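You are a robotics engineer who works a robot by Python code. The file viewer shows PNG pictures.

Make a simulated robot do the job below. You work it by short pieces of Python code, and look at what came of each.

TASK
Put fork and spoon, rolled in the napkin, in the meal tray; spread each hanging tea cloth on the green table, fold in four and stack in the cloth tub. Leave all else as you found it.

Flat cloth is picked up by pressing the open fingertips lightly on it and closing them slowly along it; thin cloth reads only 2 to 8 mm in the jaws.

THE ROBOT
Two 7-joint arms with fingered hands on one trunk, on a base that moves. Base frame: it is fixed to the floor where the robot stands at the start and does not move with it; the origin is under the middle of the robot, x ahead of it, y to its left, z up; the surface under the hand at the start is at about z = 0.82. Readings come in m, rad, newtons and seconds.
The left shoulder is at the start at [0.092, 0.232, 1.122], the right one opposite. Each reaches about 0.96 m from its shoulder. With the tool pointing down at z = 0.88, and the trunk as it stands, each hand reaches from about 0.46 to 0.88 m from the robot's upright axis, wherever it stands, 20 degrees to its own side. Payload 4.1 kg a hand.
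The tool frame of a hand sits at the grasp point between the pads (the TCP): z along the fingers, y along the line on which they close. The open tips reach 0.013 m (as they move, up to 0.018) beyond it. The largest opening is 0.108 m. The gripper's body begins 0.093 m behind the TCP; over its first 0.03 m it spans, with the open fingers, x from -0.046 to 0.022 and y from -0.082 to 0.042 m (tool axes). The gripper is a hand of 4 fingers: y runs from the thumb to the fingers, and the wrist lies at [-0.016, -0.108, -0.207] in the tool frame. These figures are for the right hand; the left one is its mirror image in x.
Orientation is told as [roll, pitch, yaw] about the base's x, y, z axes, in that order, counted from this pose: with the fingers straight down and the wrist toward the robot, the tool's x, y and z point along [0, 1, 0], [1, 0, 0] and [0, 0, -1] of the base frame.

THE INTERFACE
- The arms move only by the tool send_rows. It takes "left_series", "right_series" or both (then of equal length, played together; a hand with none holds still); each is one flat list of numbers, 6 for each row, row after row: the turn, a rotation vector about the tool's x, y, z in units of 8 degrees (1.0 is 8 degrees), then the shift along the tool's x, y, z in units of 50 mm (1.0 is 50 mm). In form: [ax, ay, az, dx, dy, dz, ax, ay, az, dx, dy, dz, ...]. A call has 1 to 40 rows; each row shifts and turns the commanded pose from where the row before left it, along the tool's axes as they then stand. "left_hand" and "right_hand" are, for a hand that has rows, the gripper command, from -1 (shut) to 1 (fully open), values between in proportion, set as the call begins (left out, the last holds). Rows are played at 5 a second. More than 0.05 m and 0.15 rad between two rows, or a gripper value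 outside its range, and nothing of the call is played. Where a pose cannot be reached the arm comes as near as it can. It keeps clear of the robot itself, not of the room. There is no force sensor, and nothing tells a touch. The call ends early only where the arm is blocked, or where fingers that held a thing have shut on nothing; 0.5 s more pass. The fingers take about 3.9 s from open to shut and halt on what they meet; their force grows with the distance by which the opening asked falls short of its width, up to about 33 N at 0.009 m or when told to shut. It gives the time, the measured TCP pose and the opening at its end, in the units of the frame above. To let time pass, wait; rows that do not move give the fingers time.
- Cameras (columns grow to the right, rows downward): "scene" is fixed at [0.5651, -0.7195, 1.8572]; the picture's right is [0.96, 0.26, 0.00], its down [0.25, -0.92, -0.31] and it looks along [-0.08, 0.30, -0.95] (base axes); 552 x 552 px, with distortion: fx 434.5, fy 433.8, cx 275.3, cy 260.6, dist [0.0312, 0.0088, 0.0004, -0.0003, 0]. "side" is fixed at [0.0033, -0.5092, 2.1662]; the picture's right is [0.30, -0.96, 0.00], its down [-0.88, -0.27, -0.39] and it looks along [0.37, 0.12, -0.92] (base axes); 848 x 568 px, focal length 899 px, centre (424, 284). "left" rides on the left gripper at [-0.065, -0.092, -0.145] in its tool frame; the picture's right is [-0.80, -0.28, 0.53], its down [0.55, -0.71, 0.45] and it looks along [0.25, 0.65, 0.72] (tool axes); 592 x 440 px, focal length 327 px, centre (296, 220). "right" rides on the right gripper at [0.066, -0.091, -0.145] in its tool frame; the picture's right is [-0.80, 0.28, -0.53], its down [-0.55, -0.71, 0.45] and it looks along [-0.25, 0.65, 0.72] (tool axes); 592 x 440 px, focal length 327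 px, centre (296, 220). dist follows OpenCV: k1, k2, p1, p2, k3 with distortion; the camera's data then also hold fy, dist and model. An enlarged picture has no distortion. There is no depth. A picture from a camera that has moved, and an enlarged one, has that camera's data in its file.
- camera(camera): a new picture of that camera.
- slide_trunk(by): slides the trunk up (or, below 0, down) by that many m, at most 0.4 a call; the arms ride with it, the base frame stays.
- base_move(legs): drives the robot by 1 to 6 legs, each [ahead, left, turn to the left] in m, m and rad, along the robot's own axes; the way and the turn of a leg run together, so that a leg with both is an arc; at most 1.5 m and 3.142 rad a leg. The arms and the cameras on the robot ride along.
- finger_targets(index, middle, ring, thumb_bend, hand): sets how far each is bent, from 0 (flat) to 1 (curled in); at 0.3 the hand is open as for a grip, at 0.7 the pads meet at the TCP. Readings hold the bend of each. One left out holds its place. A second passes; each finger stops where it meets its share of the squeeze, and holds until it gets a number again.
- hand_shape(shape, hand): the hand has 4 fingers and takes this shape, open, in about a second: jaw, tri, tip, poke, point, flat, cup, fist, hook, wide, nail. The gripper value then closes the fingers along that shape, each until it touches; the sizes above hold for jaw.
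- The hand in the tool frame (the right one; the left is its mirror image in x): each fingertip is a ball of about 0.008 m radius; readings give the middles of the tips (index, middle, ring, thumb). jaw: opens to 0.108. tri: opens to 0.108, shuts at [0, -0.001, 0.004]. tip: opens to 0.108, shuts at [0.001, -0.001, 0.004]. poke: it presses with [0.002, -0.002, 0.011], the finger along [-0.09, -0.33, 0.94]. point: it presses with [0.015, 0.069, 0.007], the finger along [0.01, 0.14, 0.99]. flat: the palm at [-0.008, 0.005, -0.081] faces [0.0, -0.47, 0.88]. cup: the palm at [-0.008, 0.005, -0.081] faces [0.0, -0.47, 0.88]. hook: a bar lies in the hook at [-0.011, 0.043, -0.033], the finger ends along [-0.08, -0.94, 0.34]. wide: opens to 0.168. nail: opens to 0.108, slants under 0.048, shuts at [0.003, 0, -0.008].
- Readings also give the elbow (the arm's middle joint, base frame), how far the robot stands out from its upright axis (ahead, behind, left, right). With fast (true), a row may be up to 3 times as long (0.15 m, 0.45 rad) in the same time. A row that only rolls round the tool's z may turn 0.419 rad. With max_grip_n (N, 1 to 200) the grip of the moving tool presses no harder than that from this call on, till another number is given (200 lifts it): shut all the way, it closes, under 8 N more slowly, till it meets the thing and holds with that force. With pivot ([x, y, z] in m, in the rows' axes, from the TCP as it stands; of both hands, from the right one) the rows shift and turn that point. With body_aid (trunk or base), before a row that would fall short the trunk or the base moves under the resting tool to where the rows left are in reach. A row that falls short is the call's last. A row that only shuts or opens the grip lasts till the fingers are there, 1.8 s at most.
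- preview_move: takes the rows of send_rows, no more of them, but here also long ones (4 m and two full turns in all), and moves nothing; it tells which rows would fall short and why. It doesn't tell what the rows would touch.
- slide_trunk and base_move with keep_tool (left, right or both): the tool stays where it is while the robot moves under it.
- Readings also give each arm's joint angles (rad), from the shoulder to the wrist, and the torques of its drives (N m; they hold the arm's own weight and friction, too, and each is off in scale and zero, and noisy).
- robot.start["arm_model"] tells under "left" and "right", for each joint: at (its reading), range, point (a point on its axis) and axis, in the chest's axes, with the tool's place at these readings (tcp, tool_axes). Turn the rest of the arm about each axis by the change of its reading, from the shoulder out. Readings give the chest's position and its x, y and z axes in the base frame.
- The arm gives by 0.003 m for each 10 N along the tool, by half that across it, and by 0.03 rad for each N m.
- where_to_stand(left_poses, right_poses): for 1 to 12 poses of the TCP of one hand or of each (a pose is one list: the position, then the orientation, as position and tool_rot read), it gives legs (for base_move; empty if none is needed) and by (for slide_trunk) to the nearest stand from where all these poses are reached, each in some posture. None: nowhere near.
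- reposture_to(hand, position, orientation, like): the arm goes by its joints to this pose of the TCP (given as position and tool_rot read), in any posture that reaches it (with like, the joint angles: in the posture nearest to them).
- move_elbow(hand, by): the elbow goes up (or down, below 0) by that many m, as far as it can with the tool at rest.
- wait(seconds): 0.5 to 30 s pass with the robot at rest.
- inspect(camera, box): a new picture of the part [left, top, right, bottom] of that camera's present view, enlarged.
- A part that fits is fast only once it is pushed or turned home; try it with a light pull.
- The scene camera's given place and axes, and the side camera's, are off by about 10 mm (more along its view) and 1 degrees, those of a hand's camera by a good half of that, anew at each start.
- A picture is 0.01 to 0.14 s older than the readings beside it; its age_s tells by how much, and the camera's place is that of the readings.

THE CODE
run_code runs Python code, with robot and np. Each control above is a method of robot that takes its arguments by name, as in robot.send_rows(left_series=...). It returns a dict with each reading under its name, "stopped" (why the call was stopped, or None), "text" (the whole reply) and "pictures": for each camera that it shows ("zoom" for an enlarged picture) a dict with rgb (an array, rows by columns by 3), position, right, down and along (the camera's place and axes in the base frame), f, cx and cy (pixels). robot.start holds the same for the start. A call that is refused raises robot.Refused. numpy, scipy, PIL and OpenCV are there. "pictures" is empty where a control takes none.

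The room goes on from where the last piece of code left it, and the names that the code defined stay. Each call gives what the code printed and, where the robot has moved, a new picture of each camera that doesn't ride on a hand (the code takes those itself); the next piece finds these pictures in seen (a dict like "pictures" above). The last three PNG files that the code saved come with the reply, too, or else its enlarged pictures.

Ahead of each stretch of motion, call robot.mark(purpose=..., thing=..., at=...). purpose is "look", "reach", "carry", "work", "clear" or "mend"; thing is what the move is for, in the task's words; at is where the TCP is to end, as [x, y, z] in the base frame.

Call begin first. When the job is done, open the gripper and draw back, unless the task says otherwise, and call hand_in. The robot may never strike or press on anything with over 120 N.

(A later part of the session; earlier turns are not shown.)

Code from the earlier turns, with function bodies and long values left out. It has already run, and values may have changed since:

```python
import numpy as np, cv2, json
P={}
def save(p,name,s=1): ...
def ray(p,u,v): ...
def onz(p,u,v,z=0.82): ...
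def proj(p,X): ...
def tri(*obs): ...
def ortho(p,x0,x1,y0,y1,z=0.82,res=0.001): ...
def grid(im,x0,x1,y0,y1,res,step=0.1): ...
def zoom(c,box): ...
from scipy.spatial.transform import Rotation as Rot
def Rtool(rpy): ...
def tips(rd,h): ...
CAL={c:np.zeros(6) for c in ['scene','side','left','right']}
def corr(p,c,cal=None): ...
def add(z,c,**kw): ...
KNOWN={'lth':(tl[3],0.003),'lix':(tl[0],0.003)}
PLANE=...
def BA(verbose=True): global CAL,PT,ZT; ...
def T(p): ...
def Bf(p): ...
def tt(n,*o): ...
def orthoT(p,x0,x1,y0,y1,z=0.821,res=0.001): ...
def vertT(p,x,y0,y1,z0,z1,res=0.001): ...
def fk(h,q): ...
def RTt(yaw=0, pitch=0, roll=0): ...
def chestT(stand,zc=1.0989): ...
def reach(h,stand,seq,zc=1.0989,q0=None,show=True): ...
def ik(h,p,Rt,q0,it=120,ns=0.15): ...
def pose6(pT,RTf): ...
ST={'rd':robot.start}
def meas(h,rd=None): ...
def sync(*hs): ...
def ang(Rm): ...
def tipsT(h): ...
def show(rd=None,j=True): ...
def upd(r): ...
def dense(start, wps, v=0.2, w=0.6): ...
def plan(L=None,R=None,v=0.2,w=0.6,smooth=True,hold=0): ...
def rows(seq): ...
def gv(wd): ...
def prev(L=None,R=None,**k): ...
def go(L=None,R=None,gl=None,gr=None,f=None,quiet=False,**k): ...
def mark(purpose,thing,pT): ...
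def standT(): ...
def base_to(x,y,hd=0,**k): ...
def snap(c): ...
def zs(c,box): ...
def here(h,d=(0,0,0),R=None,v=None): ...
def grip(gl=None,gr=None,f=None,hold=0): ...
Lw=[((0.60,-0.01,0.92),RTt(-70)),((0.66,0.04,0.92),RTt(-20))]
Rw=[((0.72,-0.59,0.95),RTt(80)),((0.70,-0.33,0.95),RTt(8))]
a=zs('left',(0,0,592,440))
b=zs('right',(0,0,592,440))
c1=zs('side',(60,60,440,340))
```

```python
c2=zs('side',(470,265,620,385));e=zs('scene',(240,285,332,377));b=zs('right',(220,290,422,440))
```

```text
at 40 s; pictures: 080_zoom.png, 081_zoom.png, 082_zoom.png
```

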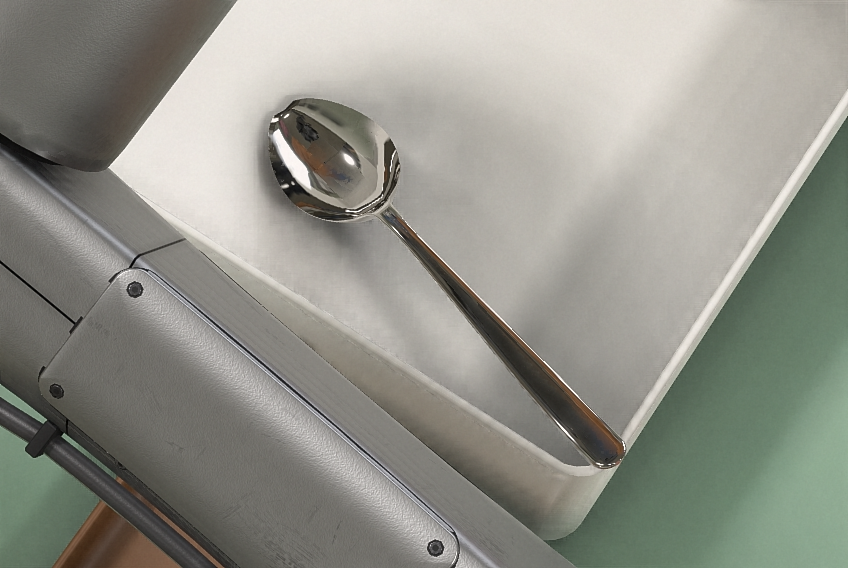

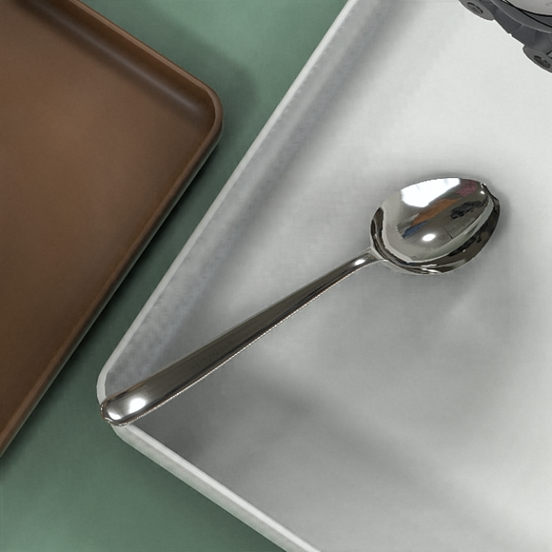

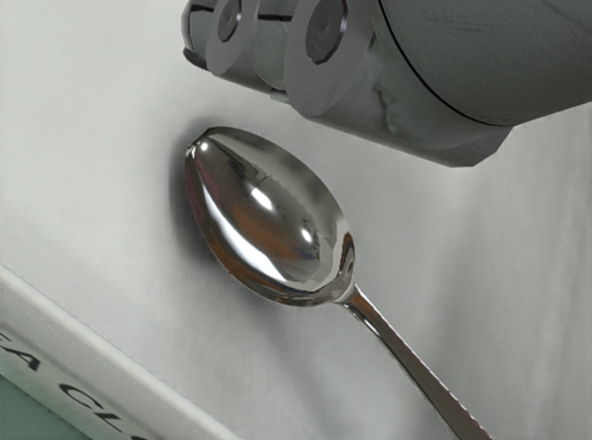

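```python
sn=tt('neck',(c2,385,211),(e,372,255),(b,350,298))
stp=tt('tip',(c2,279,112),(e,494,194),(b,195,139))
se=tt('end',(c2,616,463),(e,102,412))
tt('tub NR corner',(c2,598,478),(e,99,402))
print('dir',se-sn,sn-stp)
for uv in [(243,281),(318,178)]: print('rim',T(onz(b,*uv,0.838)))
fe=tt('fork end',(a,522,172),(c1,646,381));fn=tt('fork neck',(a,402,268),(c1,549,294));f1=tt('t',(a,314,321),(c1,488,225));f4=tt('t',(a,326,341),(c1,469,238))
```

```text
neck [ 0.693  -0.3402  0.8577] [0.0001, 0.0001, 0.0001]
tip [ 0.7166 -0.2887  0.8275] [0.0016, 0.0017, 0.0014]
end [ 0.6454 -0.4488  0.9009] [0.0005, 0.0005]
tub NR corner [ 0.6414 -0.4463  0.8917] [0.0007, 0.0007]
dir [-0.0477 -0.1086  0.0432] [-0.0235 -0.0516  0.0302]
rim [ 0.6864 -0.3182  0.838 ]
rim [ 0.7266 -0.3288  0.838 ]
fork end [ 0.6312 -0.0363  0.8184] [0.0015, 0.0015]
fork neck [0.65   0.0775 0.8196] [0.0005, 0.0005]
t [0.6709 0.1575 0.8281] [0.0013, 0.0013]
t [0.6494 0.1596 0.8329] [0.0004, 0.0004]
at 40 s; pictures: none, as the robot has not moved
```

```python
def RTl(yaw,pitch=0,roll=0): return RTt(yaw,pitch,roll)
Rsp=RTt(-24,0,-24)
print(Rsp.T)  # rows: tool x,y,z
qr=ST['rd']['right_joint angles'];ql=ST['rd']['left_joint angles']
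for st in [(-0.04,0.05,0),(-0.04,0.1,0)]:
    print(st)
    reach('right',st,[((0.705,-0.314,0.843),Rsp),((0.66,-0.1,0.94),RTt(0)),((0.62,0.22,0.84),RTt(0)),((0.71,0.04,0.833),RTt(0)),((0.42,0.04,0.833),RTt(0)),((0.78,0.04,0.833),RTt(0)),((0.62,0.156,0.833),RTt(0)),((0.5,-0.5,0.9),RTt(0))],q0=qr)
    reach('left',st,[((0.645,0.058,0.835),RTt(-8.5)),((0.62,0.156,0.84),RTt(0)),((0.71,0.28,0.833),RTt(0)),((0.42,0.28,0.833),RTt(0))],q0=ql)
```

```text
[[ 0.3716  0.8346 -0.4067]
 [ 0.9135 -0.4067  0.    ]
 [-0.1654 -0.3716 -0.9135]]
(-0.04, 0.05, 0)
right [ 0.705 -0.314  0.843] err 0.000 [ 1.25  0.93 -1.4   1.54  0.78 -1.52  1.26] elbow [ 0.36 -0.4   1.08]
right [ 0.66 -0.1   0.94] err 0.000 [ 1.33  0.95 -1.21  1.92  0.95 -1.35  1.31] elbow [ 0.36 -0.4   1.12]
right [0.62 0.22 0.84] err 0.000 [ 1.44  0.19 -1.4   1.47  0.78 -1.45  1.64] elbow [ 0.42 -0.13  1.06]
right [0.71  0.04  0.833] err 0.000 [ 1.31  0.53 -1.33  1.52  0.77 -1.28  1.38] elbow [ 0.42 -0.26  1.05]
right [0.42  0.04  0.833] err 0.000 [ 1.22  0.62 -1.47  2.46  0.62 -1.85  2.  ] elbow [ 0.4  -0.31  1.02]
right [0.78  0.04  0.833] err 0.000 [ 1.36  0.41 -1.33  1.17  0.85 -1.13  1.19] elbow [ 0.43 -0.21  1.05]
right [0.62  0.156 0.833] err 0.000 [ 1.35  0.34 -1.37  1.64  0.72 -1.48  1.62] elbow [ 0.42 -0.19  1.04]
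right [ 0.5 -0.5  0.9] err 0.000 [ 0.84  1.89 -1.17  2.06  1.28 -0.58  0.69] elbow [ 0.07 -0.55  1.21]
left [0.645 0.058 0.835] err 0.000 [ 1.24  0.61 -1.29  1.79  0.72 -1.33  1.36] elbow [0.4  0.4  1.03]
left [0.62  0.156 0.84 ] err 0.000 [ 1.16  0.82 -1.26  1.99  0.7  -1.41  1.46] elbow [0.37 0.48 1.04]
left [0.71  0.28  0.833] err 0.000 [ 1.11  0.93 -1.18  1.7   0.81 -1.14  1.13] elbow [0.34 0.52 1.04]
left [0.42  0.28  0.833] err 0.016 [ 0.29 -0.36  0.05  2.46 -0.42 -1.97 -0.29] elbow [0.15 0.15 0.76]
(-0.04, 0.1, 0)
right [ 0.705 -0.314  0.843] err 0.000 [ 1.21  1.   -1.36  1.52  0.76 -1.46  1.19] elbow [ 0.34 -0.38  1.08]
right [ 0.66 -0.1   0.94] err 0.000 [ 1.28  1.05 -1.17  1.94  0.96 -1.31  1.24] elbow [ 0.34 -0.38  1.12]
right [0.62 0.22 0.84] err 0.000 [ 1.39  0.32 -1.38  1.61  0.75 -1.48  1.63] elbow [ 0.43 -0.13  1.05]
right [0.71  0.04  0.833] err 0.000 [ 1.27  0.63 -1.3   1.6   0.76 -1.26  1.34] elbow [ 0.4  -0.26  1.05]
right [0.42  0.04  0.833] err 0.011 [ 0.9   0.63 -1.19  2.47  0.47 -1.97  1.66] elbow [ 0.34 -0.29  0.92]
right [0.78  0.04  0.833] err 0.000 [ 1.23  0.46 -1.12  1.23  0.74 -1.22  1.07] elbow [ 0.41 -0.2   1.02]
right [0.62  0.156 0.833] err 0.000 [ 1.22  0.42 -1.24  1.74  0.63 -1.56  1.51] elbow [ 0.41 -0.18  1.  ]
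right [ 0.5 -0.5  0.9] err 0.000 [ 0.61  1.89 -0.94  1.93  1.49 -0.56  0.45] elbow [ 0.06 -0.5   1.21]
left [0.645 0.058 0.835] err 0.000 [ 1.29  0.5  -1.31  1.7   0.72 -1.35  1.39] elbow [0.42 0.41 1.03]
left [0.62  0.156 0.84 ] err 0.000 [ 1.21  0.71 -1.29  1.94  0.7  -1.45  1.51] elbow [0.39 0.49 1.04]
left [0.71  0.28  0.833] err 0.000 [ 1.15  0.85 -1.22  1.69  0.78 -1.19  1.2 ] elbow [0.36 0.54 1.04]
left [0.42  0.28  0.833] err 0.011 [ 0.24 -0.36 -0.15  2.43 -0.48 -1.97 -0.15] elbow [0.13 0.2  0.76]
at 40 s; pictures: none, as the robot has not moved
```

```python
mark('mend','spoon',(0.705,-0.314,0.843))
r=base_to(-0.07,0.08,0,keep_tool='both')
show()
assert not r['stopped']
nrm=-Rsp[:,2]
Psp=np.array([0.7045,-0.3165,0.8425])
Lw=[((0.645,0.058,0.865),RTt(-8.5))];Rw=[(Psp+nrm*0.05,Rsp)]
prev(Lw,Rw)
go(Lw,Rw,gl=0.024,gr=0.06,v=0.06)
a=zs('left',(130,110,530,410));b=zs('right',(130,150,480,410))
```

```text
stand [-0.0762  0.076   0.0081] None
t 45.2 stopped None
left [0.641  0.1262 0.9209] [-19.9   0.2   0.1] w 0.0 dev [0. 0. 0.] q [ 1.36  0.78 -1.23  1.81  0.97 -1.2   1.06]
right [ 0.6839 -0.2441  0.9506] [ 8.2 -0.1  0.1] w 0.0 dev [0. 0. 0.] q [ 1.26  1.18 -1.12  1.69  1.2  -1.08  0.73]
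6 rows: every row is in reach
left fingertips at the last pose, as now bent (base frame): [[0.629, -0.157, 0.862], [0.639, -0.141, 0.863], [0.637, -0.121, 0.932], [0.624, -0.146, 0.863]]
right fingertips at the last pose, as now bent (base frame): [[0.59, -0.504, 0.882], [0.577, -0.514, 0.89], [0.579, -0.5, 0.961], [0.577, -0.502, 0.886]]
t 47.9 stopped None
left [0.6453 0.059  0.8651] [-8.6 -0.   0.1] w 0.0214 dev [0.3 1.  0.1] q [ 1.34  0.56 -1.29  1.68  0.8  -1.32  1.32]
right [ 0.7123 -0.2964  0.8884] [-24.2   0.3 -24.1] w 0.0593 dev [-0.5  1.5  0.2] q [ 1.32  0.9  -1.35  1.41  0.81 -1.52  1.13]
at 48 s; pictures: scene, side, 086_zoom.png, 087_zoom.png
```

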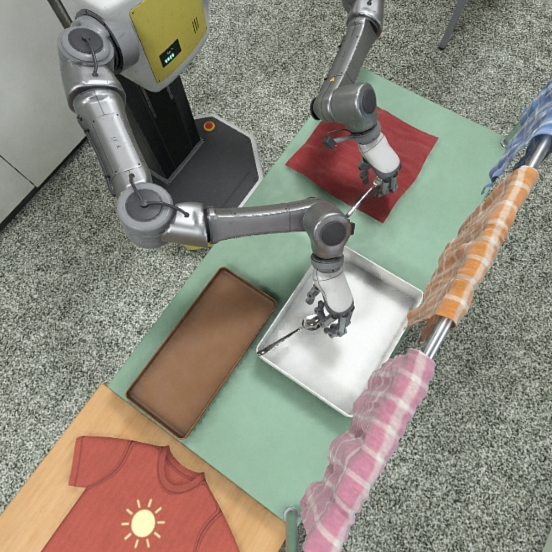

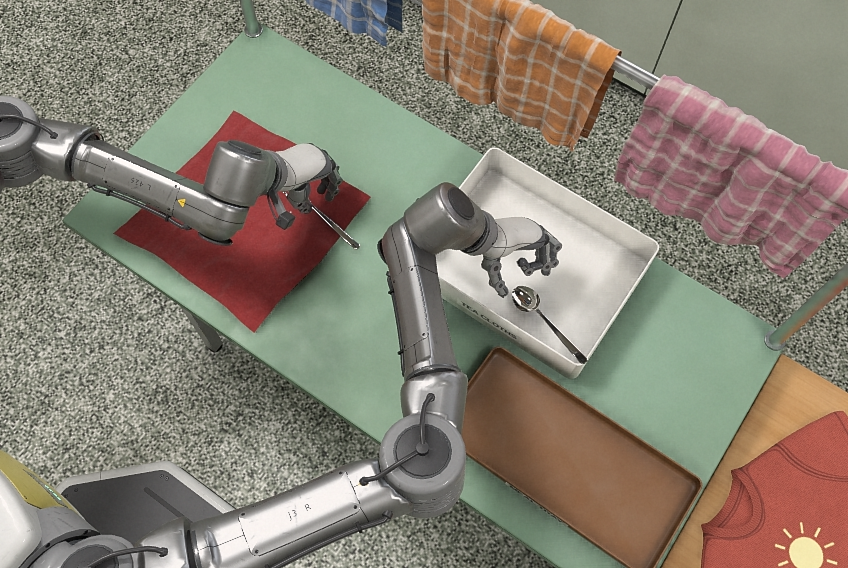

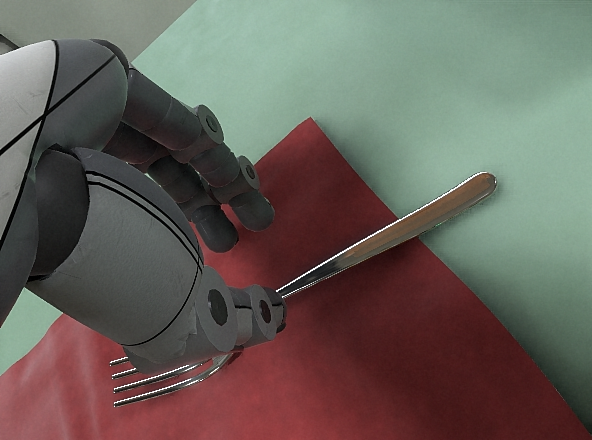

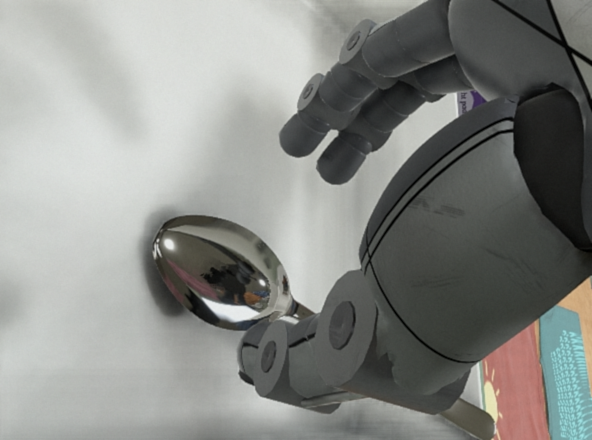

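```python
for nm,X in [('neck',sn),('tip',stp),('end',se)]: print(nm,proj(b,Bf(X)))
for nm,X in [('fe',fe),('fn',fn),('f4',f4)]: print(nm,proj(a,Bf(X)))
print('tips',proj(a,tips(ST['rd'],'left')),proj(b,tips(ST['rd'],'right')))
tt('fork end',(a,495,180),(c1,646,381));tt('t4',(a,115,404),(c1,469,238))
print(T(onz(a,495,180,0.823)),T(onz(a,280,293,0.831)),T(onz(a,312,118,0.8215)),T(onz(a,312,118,0.824)))
tt('neck',(c2,385,211),(e,372,255),(b,290,309));tt('tip',(c2,279,112),(e,494,194),(b,156,238))
# bowl outline in the tool frame of the planned grasp
def onplane(p,u,v,X0,n):
    o,d=ray(p,u,v);o=T(o);d=T(d);return o+d*((X0-o)@n)/(d@n)
for uv in [(156,238),(190,215),(235,224),(270,250),(290,309),(250,326),(215,325),(175,297)]:
    print((Rsp.T@(onplane(b,*uv,(sn+stp)/2,nrm)-Psp)*1000).round(1))
```

```text
neck [[291.8409 308.3952]]
tip [[149.9431 230.6533]]
end [[497.2802 436.1208]]
fe [[493.2609 175.3374]]
fn [[262.5373 304.5313]]
f4 [[118.3535 402.9379]]
tips [[256.0573 211.0711]
 [219.9092 234.4627]
 [ 78.0655 263.1072]
 [262.0665 309.4678]] [[298.027  138.6018]
 [334.0042 166.5271]
 [507.1818 241.1228]
 [262.0059 359.9793]]
fork end [ 0.632  -0.0357  0.816 ] [0.0016, 0.0016]
t4 [0.6469 0.1567 0.8386] [0.0002, 0.0002]
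[ 0.6272 -0.0344  0.823 ] [0.6427 0.0637 0.831 ] [0.7175 0.0033 0.8215] [0.7152 0.0034 0.824 ]
neck [ 0.693  -0.3401  0.857 ] [0.0003, 0.0001, 0.0002]
tip [ 0.7155 -0.2889  0.8297] [0.0014, 0.0028, 0.0019]
[30.9 -2.7 -0.9]
[23.  12.6 -0.9]
[ 4.4 19.6 -0.9]
[-14.1  17.7  -0.9]
[-30.7  -0.4  -0.9]
[-16.5 -14.4  -0.9]
[ -3.2 -20.4  -0.9]
[ 15.  -18.5  -0.9]
at 48 s; pictures: none, as the robot has not moved
```

```python
Pg=Psp+Rsp@np.array([-0.002,0,0.0015])
mark('mend','fork and spoon',Pg)
ok=go([((0.6435,0.059,0.8338),RTt(-8.5))],[(Pg,Rsp)],v=0.06,quiet=True)
grip(0,0,f=6,hold=3)
for h in('left','right'):print(ST['rd'][h+'_fingertips'])
a=zs('left',(180,160,480,380));b=zs('right',(180,160,480,380))
```

```text
t 54.2 stopped None
left [0.6444 0.0605 0.8349] [-8.5 -0.   0.1] w 0.0 dev [0.9 1.5 1.1] q [ 1.3   0.54 -1.32  1.66  0.75 -1.28  1.34]
right [ 0.7032 -0.3168  0.8437] [-24.2   0.2 -24.1] w 0.0019 dev [-0.3  1.9  1.8] q [ 1.26  0.92 -1.39  1.42  0.78 -1.45  1.17]
[[-0.0085, 0.0083, 0.0053], [0.0086, 0.0092, 0.0041], [0.0271, -0.0031, -0.0714], [-0.0013, -0.011, 0.0041]]
[[0.0088, 0.0062, 0.0035], [-0.0095, 0.0011, 0.0035], [-0.0266, -0.0063, -0.07], [0.0001, -0.0136, 0.003]]
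at 54 s; pictures: scene, side, 091_zoom.png, 092_zoom.png
```

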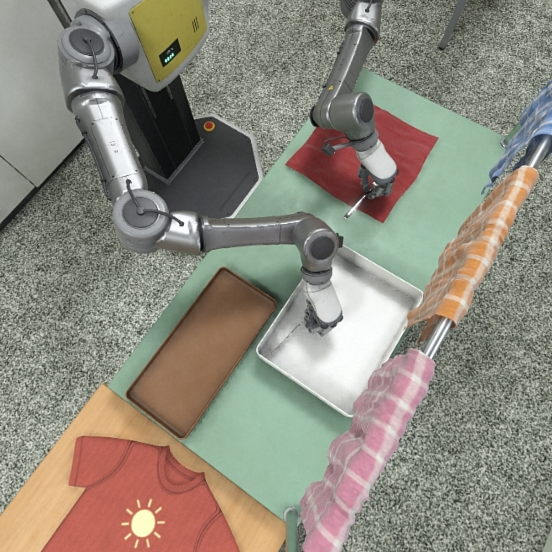

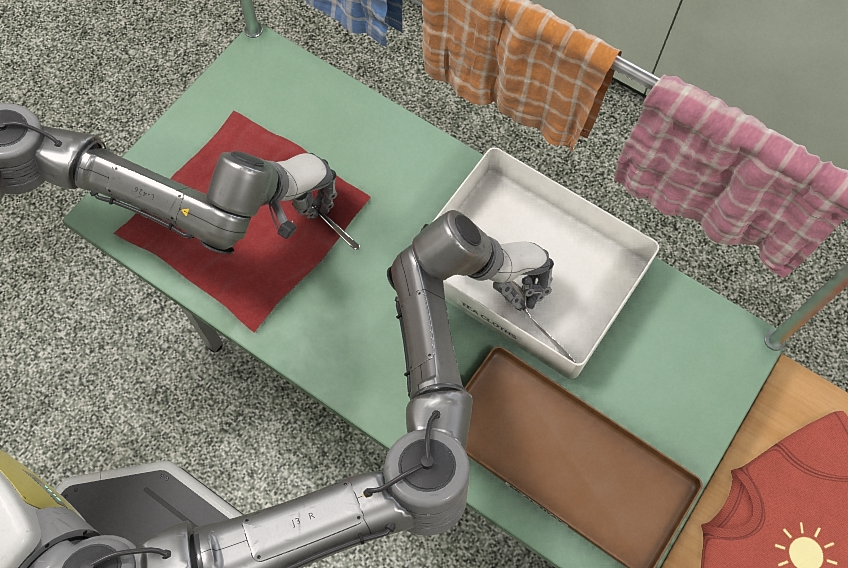

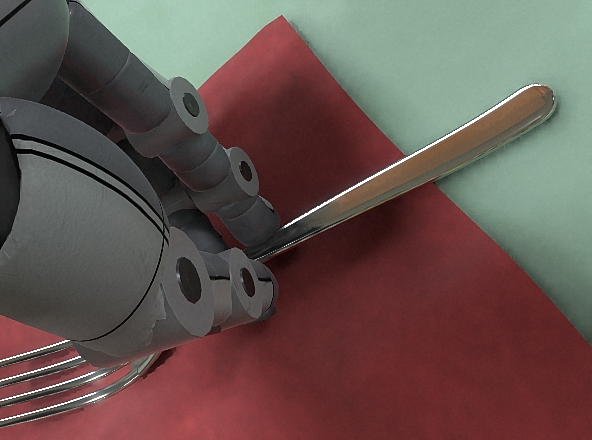

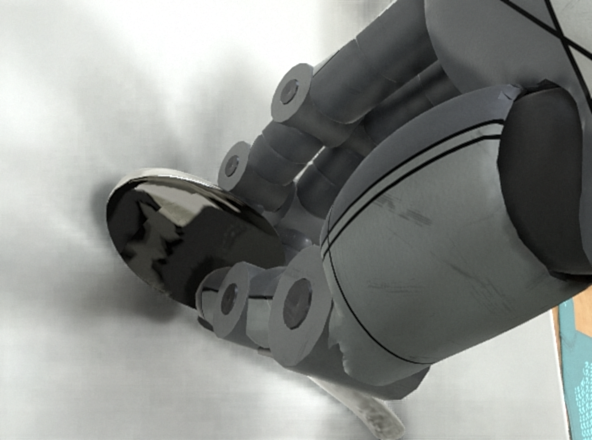

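```python
c2=zs('side',(470,255,620,385));c1=zs('side',(260,160,380,260));a=zs('left',(265,240,375,325))
```

```text
at 54 s; pictures: 094_zoom.png, 095_zoom.png, 096_zoom.png
```

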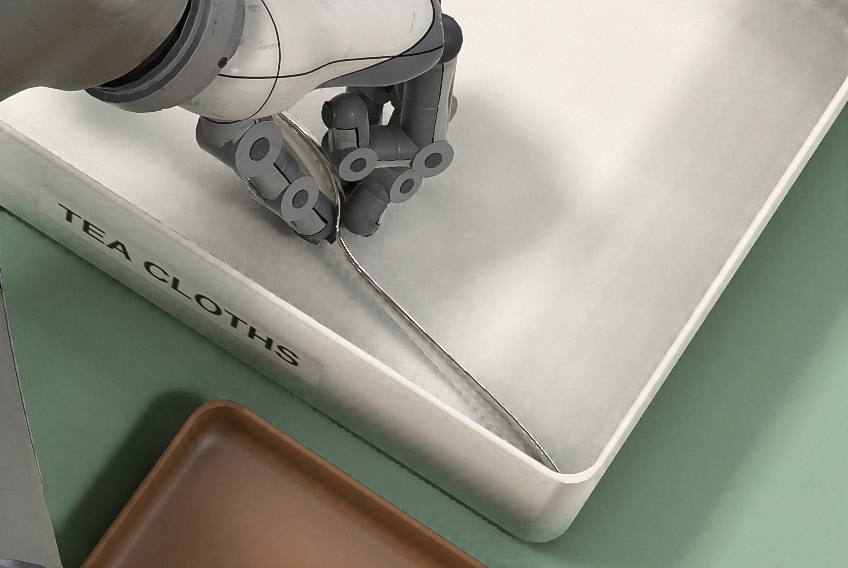

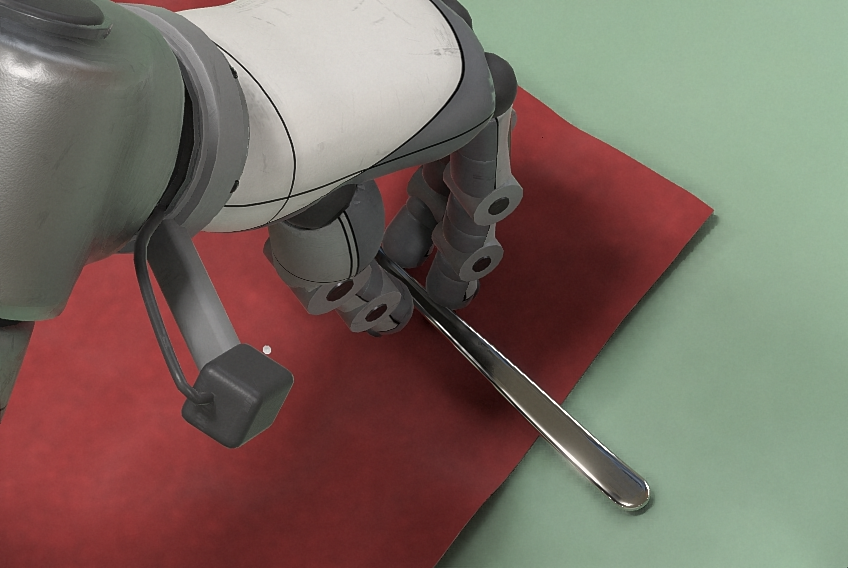

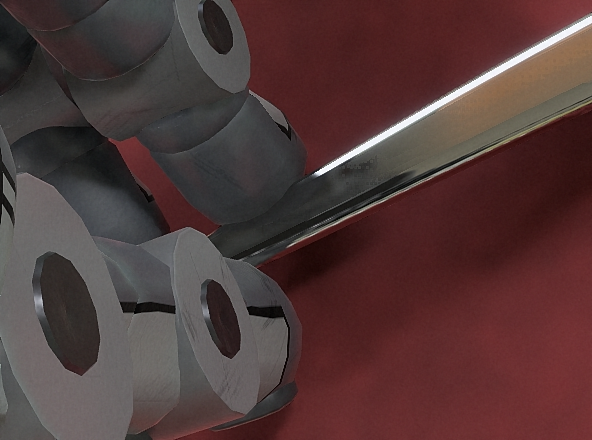

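```python
mark('carry','fork',(0.618,0.153,0.835))
ok=go([here('left',(0,0,0.008),v=0.04),((0.618,0.153,0.842),RTt(0),0.1),((0.618,0.153,0.8345),RTt(0),0.04)])
a=zs('left',(130,110,530,410))
```

```text
t 56.1 stopped None
left [0.6193 0.1526 0.8417] [-0.1  0.5 -0.8] w 0.0 dev [ 1.3 -0.4  7.2] q [ 1.22  0.75 -1.29  1.88  0.71 -1.36  1.46]
right [ 0.7028 -0.317   0.8437] [-24.2   0.2 -24.1] w 0.0017 dev [-0.7  1.8  1.8] q [ 1.26  0.92 -1.39  1.42  0.78 -1.45  1.17]
at 56 s; pictures: scene, side, 098_zoom.png
```

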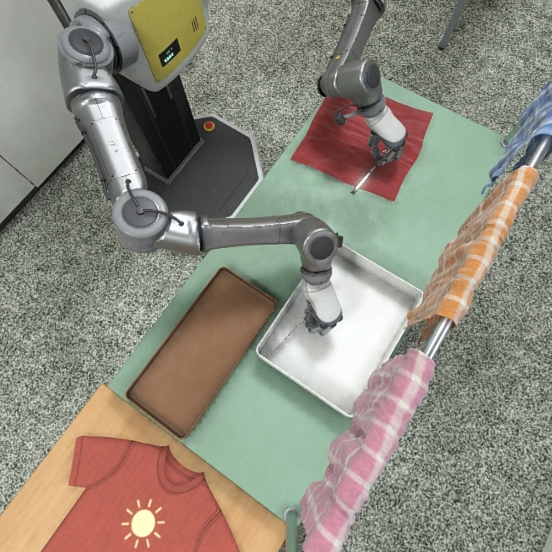

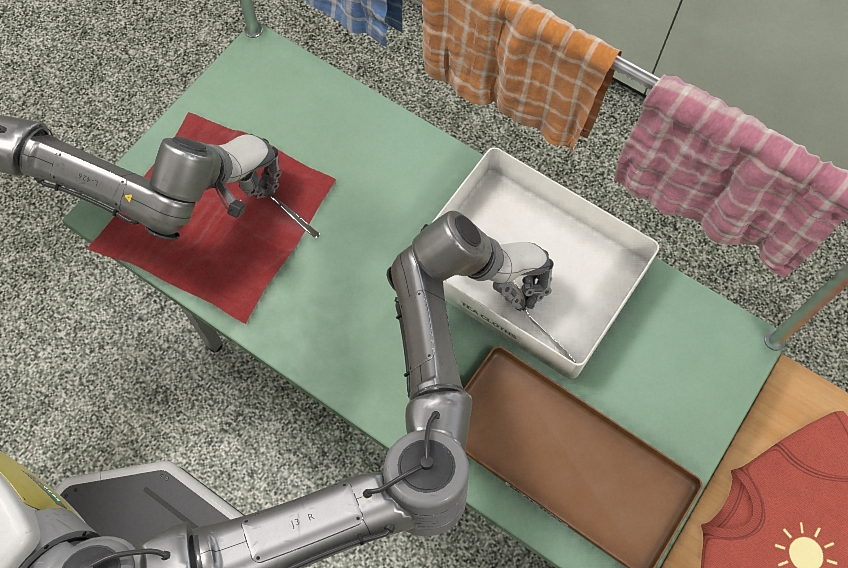

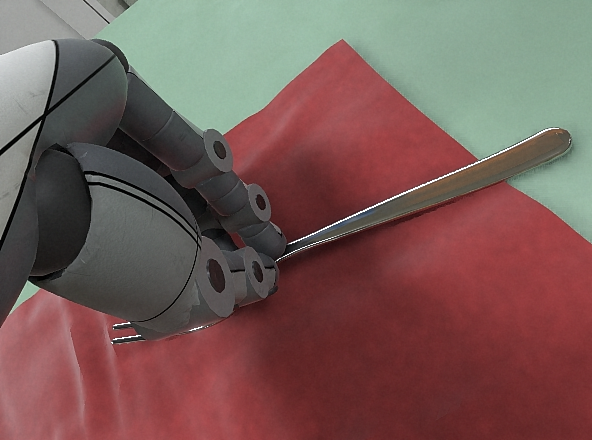

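```python
print(ST['rd']['left_fingertips'],ST['rd']['left_joint torques'])
c1=zs('side',(200,135,340,245));a=zs('left',(265,240,375,325));e=zs('scene',(335,110,427,202))
```

```text
[[-0.0101, 0.0047, 0.0041], [0.0092, 0.0071, 0.0036], [0.0264, -0.0063, -0.069], [-0.0012, -0.0059, 0.0028]] [14.9, 7.93, 4.67, 2.37, 0.67, -1.25, -0.22]
at 56 s; pictures: 100_zoom.png, 101_zoom.png, 102_zoom.png
```

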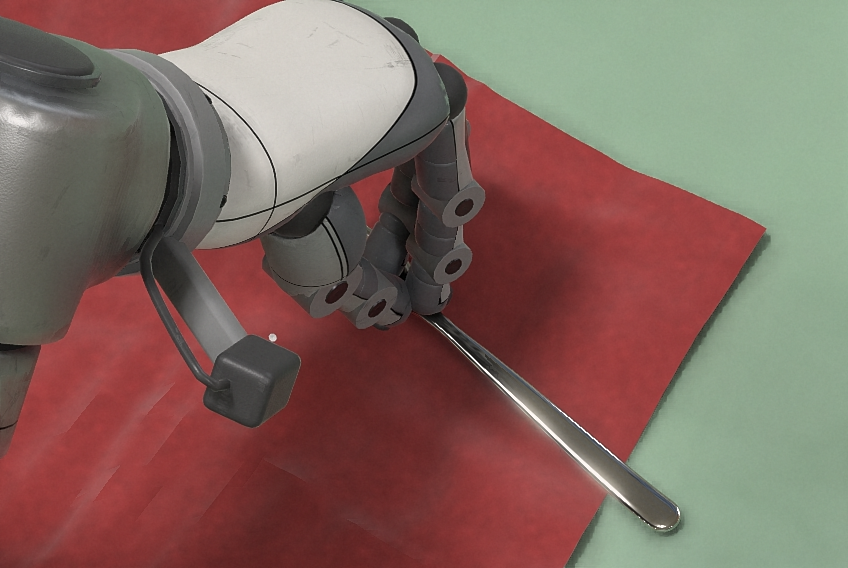

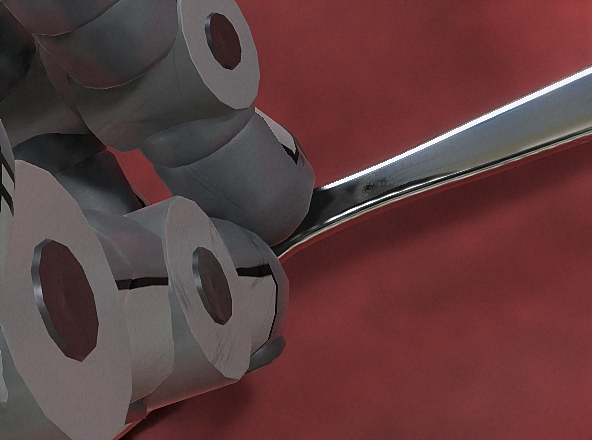

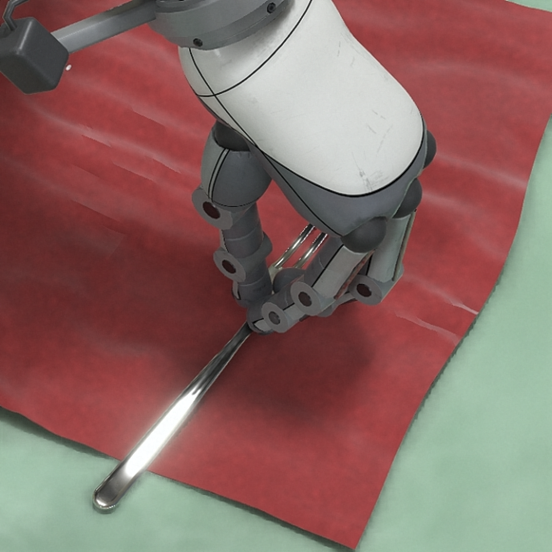

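```python
mark('mend','fork',(0.618,0.153,0.865))
go([here('left',(0,0,0.033))],v=0.08,quiet=True)
upd(robot.hand_shape(shape='nail',hand='left'))
a=zs('left',(130,110,530,410));c1=zs('side',(60,80,380,340));e=zs('scene',(280,70,440,230))
```

```text
STOPPED stopped in row 3 (left hand): the held thing left the tool; the commanded pose is now the measured one
time: 57.2
left_position: [0.6359, -0.0487, 0.8679]
left_tool_rot: [-0.005, 0.0, -0.321]
left_grip_width: 0.0
left_shape: tri
left_bend: [0.7, 0.71, 1.0, 0.7]
left_fingertips: [[-0.0096, 0.005, 0.0045], [0.0086, 0.0052, 0.0029], [0.0275, -0.0039, -0.0713], [-0.0029, -0.0051, 0.0028]]
left_joint angles: [1.257, 0.763, -1.257, 1.899, 0.77, -1.407, 1.445]
left_joint torques: [24.24, 7.65, 10.1, 2.82, -1.51, -0.19, 0.3]
left_elbow: [0.492, 0.343, 1.06]
right_position: [0.5674, -0.5222, 0.8438]
right_tool_rot: [-0.421, -0.003, -0.742]
right_grip_width: 0.0017
right_shape: tri
right_bend: [0.7, 0.72
t 57.2 stopped stopped in row 3 (left hand): the held thing left the tool; the commanded pose is now the measured one
left [0.6188 0.1545 0.8679] [ 0.  -0.  -0.3] w 0.0 dev [0.8 1.5 0.4] q [ 1.26  0.76 -1.26  1.9   0.77 -1.41  1.44]
right [ 0.7032 -0.3164  0.8438] [-24.2   0.2 -24.1] w 0.0017 dev [-0.3  2.3  1.9] q [ 1.26  0.92 -1.38  1.42  0.78 -1.45  1.17]
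at 58 s; pictures: scene, side, 105_zoom.png, 106_zoom.png, 107_zoom.png
```

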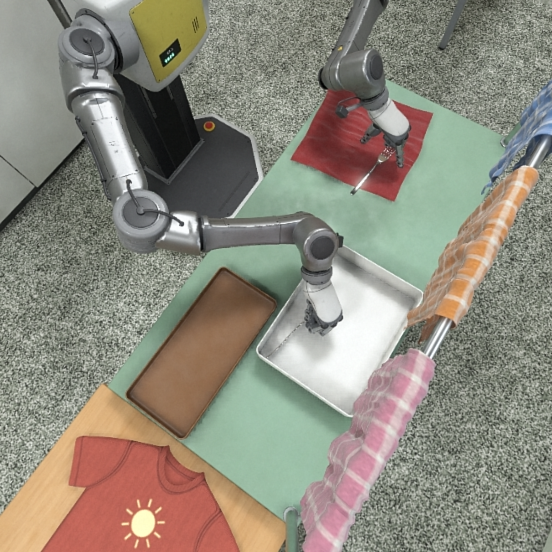

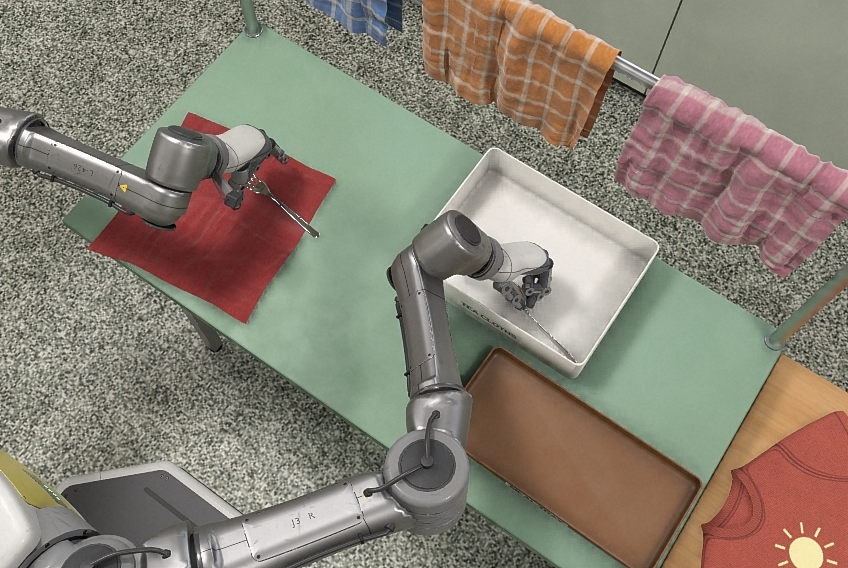

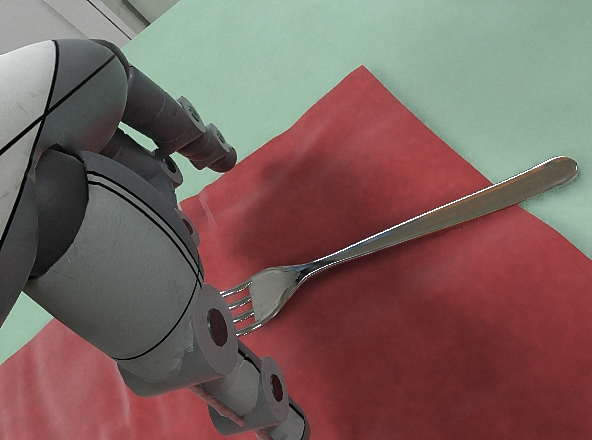

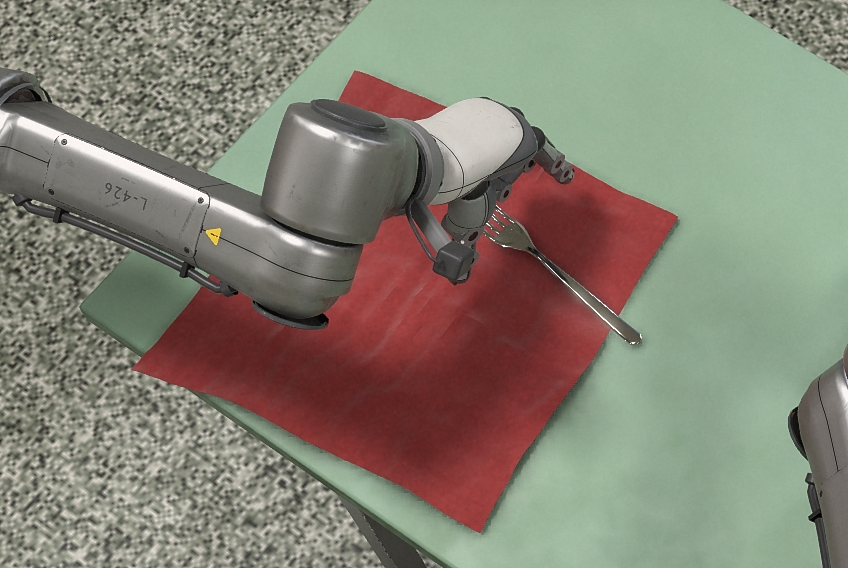

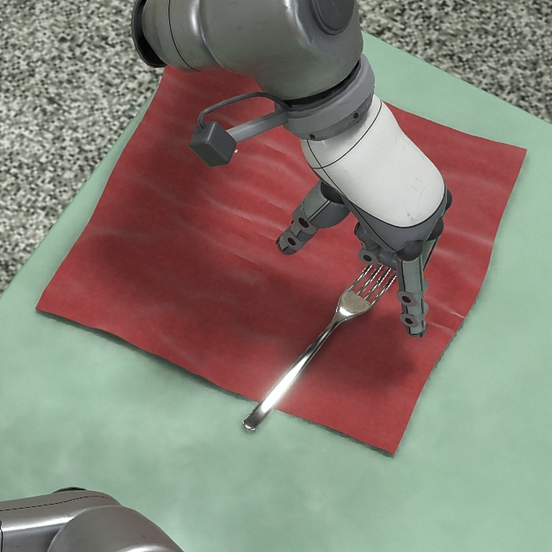

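```python
def raw(z,c):
    # undo correction so that BA can use it
    v=CAL[c];A=np.stack([z['right'],z['down'],z['along']],1)@Rot.from_rotvec(v[:3]).as_matrix().T
    q=dict(z);q['right'],q['down'],q['along']=A.T;q['position']=z['position']-A@v[3:];return q
add(raw(a,'left'),'left',n2FR=(363,65),fe2=(578,166),fn2=(312,268))
add(raw(c1,'side'),'side',n2FR=(678,216),fe2=(640,343),fn2=(537,253),n2NR=(481,533),n2FL=(355,70))
add(raw(e,'scene'),'scene',n2FR=(392,455),fe2=(246,431),fn2=(334,324),n2NR=(36,309),n2FL=(526,149))
PLANE.update(n2FR=(0.002,0.002),n2NR=(0.002,0.002),fe2=(0.002,0.001))
tr=tips(robot.start,'left')
# table contact measured with the fingertips
_BA=BA
ra,rc1,re=raw(a,'left'),raw(c1,'side'),raw(e,'scene')
KNOWN['fe2']=(tri((a,578,166),(c1,640,343),(e,246,431))[0]*[1,1,0]+[0,0,0.8228],np.array([0.02,0.02,0.0007]))
import io,contextlib
with contextlib.redirect_stdout(io.StringIO()) as f_: BA(False)
print(f_.getvalue()[:330])
for k in ('n2FR','n2NR','n2FL','fe2','fn2'):print(k,T(PT[k]))
a,c1,e=corr(ra,'left'),corr(rc1,'side'),corr(re,'scene')
print(T(onz(c1,131,371,0.822)))
Sc,Dc=corr(P['scene'],'scene'),corr(P['side'],'side')
```

```text
cost 23.563671961990597 zt 0.8205406098140264 0.0010366859243330548
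scene [ 0.0031 -0.0248  0.0067 -0.0038 -0.0044  0.0041]
side [ 0.0015  0.0109  0.0082  0.0003 -0.0029 -0.0069]
left [-0.0054 -0.0052 -0.0109 -0.0003 -0.0035 -0.0082]
right [ 0.0001 -0.0075  0.001  -0.0017 -0.0013 -0.0009]
nNL [0.4938 0.1667 0.8234] [0.0015 0.001
n2FR [0.7115 0.0717 0.8243]
n2NR [0.418  0.0312 0.823 ]
n2FL [0.6688 0.3668 0.826 ]
fe2 [0.6074 0.0304 0.8224]
fn2 [0.6202 0.14   0.8316]
[0.3678 0.3312 0.822 ]
at 58 s; pictures: none, as the robot has not moved
```

```python
mark('mend','fork',(0.6195,0.1325,0.822))
go([((0.6185,0.1335,0.84),RTt(-6.7))],gl=0.024,v=0.016,hold=5,quiet=True)
go([((0.6185,0.1335,0.8212),RTt(-6.7))],v=0.04)
grip(gl=0,f=6,hold=3)
print(ST['rd']['left_fingertips'])
go([here('left',(0,0,0.016))],v=0.04)
a=zs('left',(130,110,530,410));c1=zs('side',(200,135,340,245))
```

```text
t 62.9 stopped None
left [0.6185 0.1331 0.8213] [-6.6 -0.   0. ] w 0.0242 dev [-0.  -0.4  0.1] q [ 1.2   0.71 -1.3   1.84  0.7  -1.3   1.37]
right [ 0.7031 -0.3164  0.844 ] [-24.2   0.2 -24.1] w 0.0 dev [-0.4  2.3  2.1] q [ 1.26  0.92 -1.38  1.42  0.78 -1.45  1.17]
t 65.2 stopped None
left [0.6184 0.1333 0.8214] [-6.5 -0.   0. ] w 0.0019 dev [-0.1 -0.2  0.2] q [ 1.2   0.71 -1.3   1.84  0.7  -1.3   1.37]
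right [ 0.7031 -0.3164  0.844 ] [-24.2   0.2 -24.1] w 0.0 dev [-0.4  2.3  2.1] q [ 1.26  0.92 -1.38  1.42  0.78 -1.45  1.17]
[[-0.003, 0.0075, -0.0073], [0.0086, -0.0033, -0.062], [0.0274, -0.0054, -0.0695], [-0.0026, -0.0102, -0.0093]]
t 66.2 stopped None
left [0.6185 0.1332 0.8378] [-6.5 -0.   0. ] w 0.0019 dev [-0.  -0.3  0.6] q [ 1.22  0.72 -1.28  1.86  0.72 -1.32  1.36]
right [ 0.7032 -0.3165  0.8439] [-24.2   0.2 -24.1] w 0.0 dev [-0.3  2.2  2. ] q [ 1.26  0.92 -1.38  1.42  0.78 -1.45  1.17]
at 66 s; pictures: scene, side, 113_zoom.png, 114_zoom.png
```

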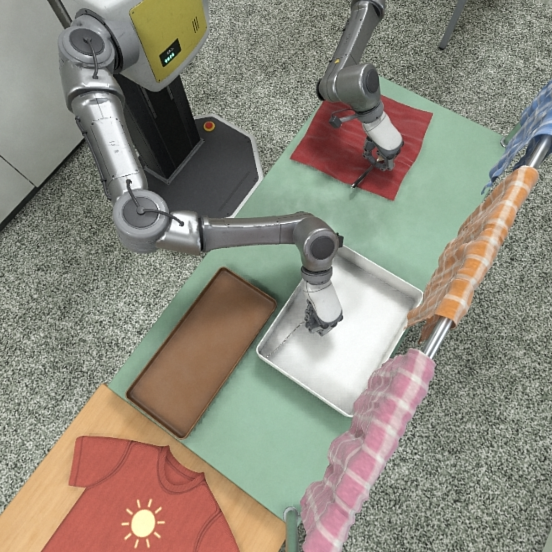

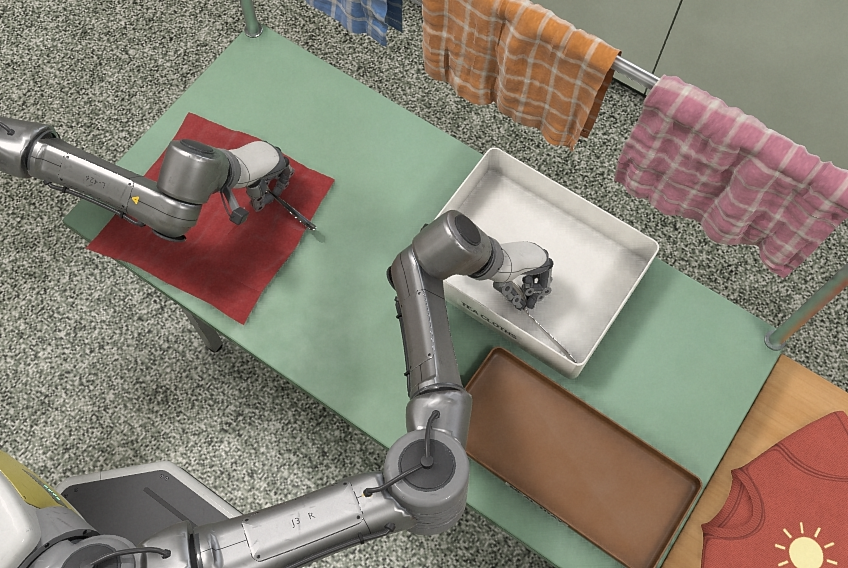

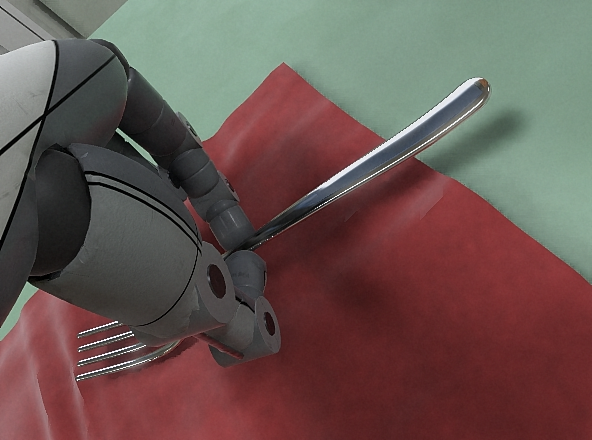

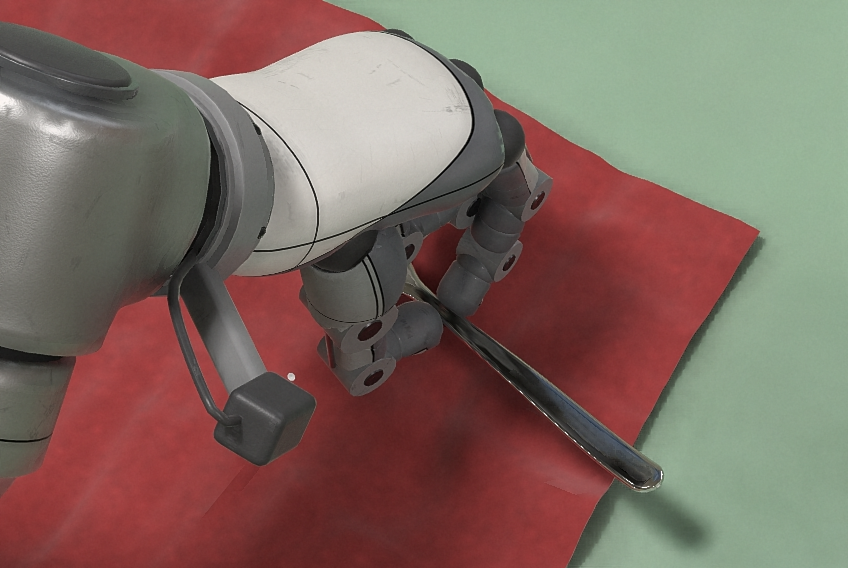

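```python
mark('carry','fork',(0.596,0.2125,0.823))
go([((0.612,0.155,0.845),RTt(-2.5))],v=0.06)
c1=zs('side',(180,120,360,260));b=zs('right',(180,160,480,380))
print(ST['rd']['right_fingertips'])
```

```text
t 67.1 stopped None
left [0.6117 0.155  0.8455] [-2.5 -0.  -0.2] w 0.0019 dev [-0.3  0.   0.5] q [ 1.22  0.77 -1.28  1.91  0.73 -1.36  1.43]
right [ 0.7032 -0.3165  0.8439] [-24.2   0.2 -24.1] w 0.0002 dev [-0.3  2.2  2. ] q [ 1.26  0.92 -1.38  1.42  0.78 -1.45  1.17]
[[0.0088, 0.0059, 0.0041], [-0.0099, 0.0011, 0.0034], [-0.0271, -0.0047, -0.0702], [0.0006, -0.0132, 0.0026]]
at 67 s; pictures: scene, side, 117_zoom.png, 118_zoom.png
```

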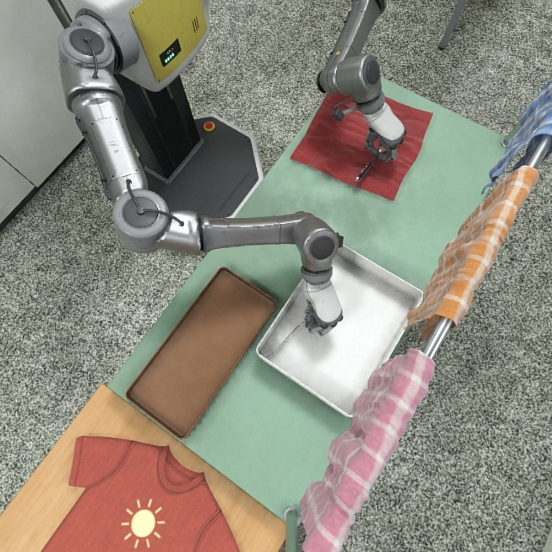

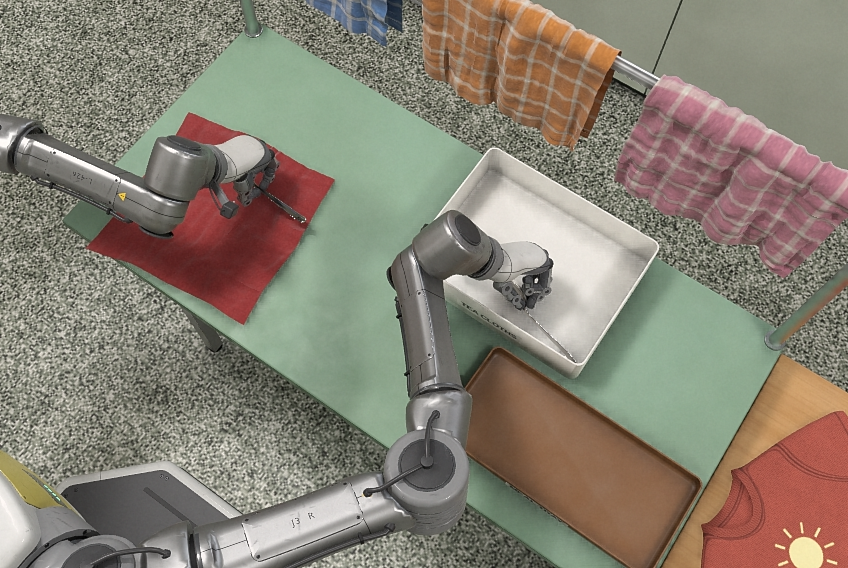

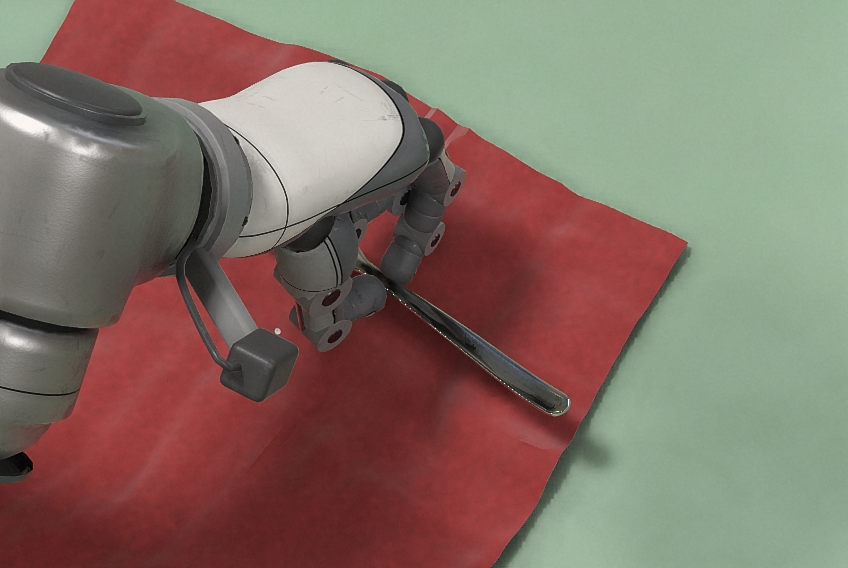

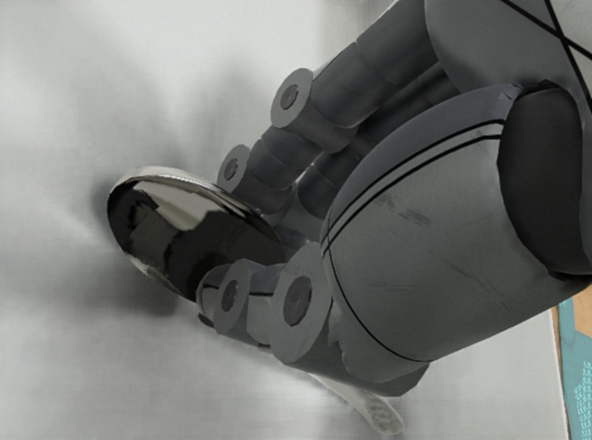

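```python
ok=go([((0.596,0.2125,0.845),RTt(7.9)),((0.596,0.2125,0.8228),RTt(7.9),0.04)],v=0.07)
if ok:
    mark('clear','fork',(0.64,0.42,0.90))
    grip(gl=0.022,hold=3)
    mark('carry','spoon',(0.71,-0.30,0.89))
    go([here('left',(0,0,0.05))],[here('right',(0.012,0.022,0.035))],gr=0,f=14,v=0.06)
    b=zs('right',(130,150,480,410));c1=zs('side',(60,80,380,340));c2=zs('side',(440,230,620,385));e=zs('scene',(235,270,345,380))
```

```text
t 69.2 stopped None
left [0.5958 0.2123 0.8232] [ 7.9 -0.1 -0.1] w 0.0019 dev [-0.2 -0.2  0.4] q [ 1.15  0.85 -1.28  1.99  0.67 -1.44  1.57]
right [ 0.7032 -0.3165  0.8439] [-24.2   0.2 -24.1] w 0.0012 dev [-0.3  2.2  2. ] q [ 1.26  0.93 -1.38  1.42  0.78 -1.45  1.17]
t 71.5 stopped None
left [0.5956 0.2124 0.8234] [ 7.8 -0.1 -0.1] w 0.0223 dev [-0.4 -0.1  0.6] q [ 1.15  0.85 -1.28  1.99  0.67 -1.44  1.57]
right [ 0.7031 -0.3164  0.844 ] [-24.2   0.2 -24.1] w 0.0005 dev [-0.4  2.3  2.1] q [ 1.26  0.92 -1.38  1.42  0.78 -1.45  1.17]
t 73.2 stopped None
left [0.5956 0.2128 0.8733] [ 7.9 -0.1 -0.1] w 0.0223 dev [-0.4  0.3  0.5] q [ 1.21  0.88 -1.22  2.03  0.77 -1.5   1.55]
right [ 0.7149 -0.2944  0.8787] [-24.2   0.2 -24.1] w 0.0 dev [-0.6  2.3  1.8] q [ 1.32  0.89 -1.36  1.39  0.81 -1.51  1.14]
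at 73 s; pictures: scene, side, 124_zoom.png, 125_zoom.png, 126_zoom.png
```

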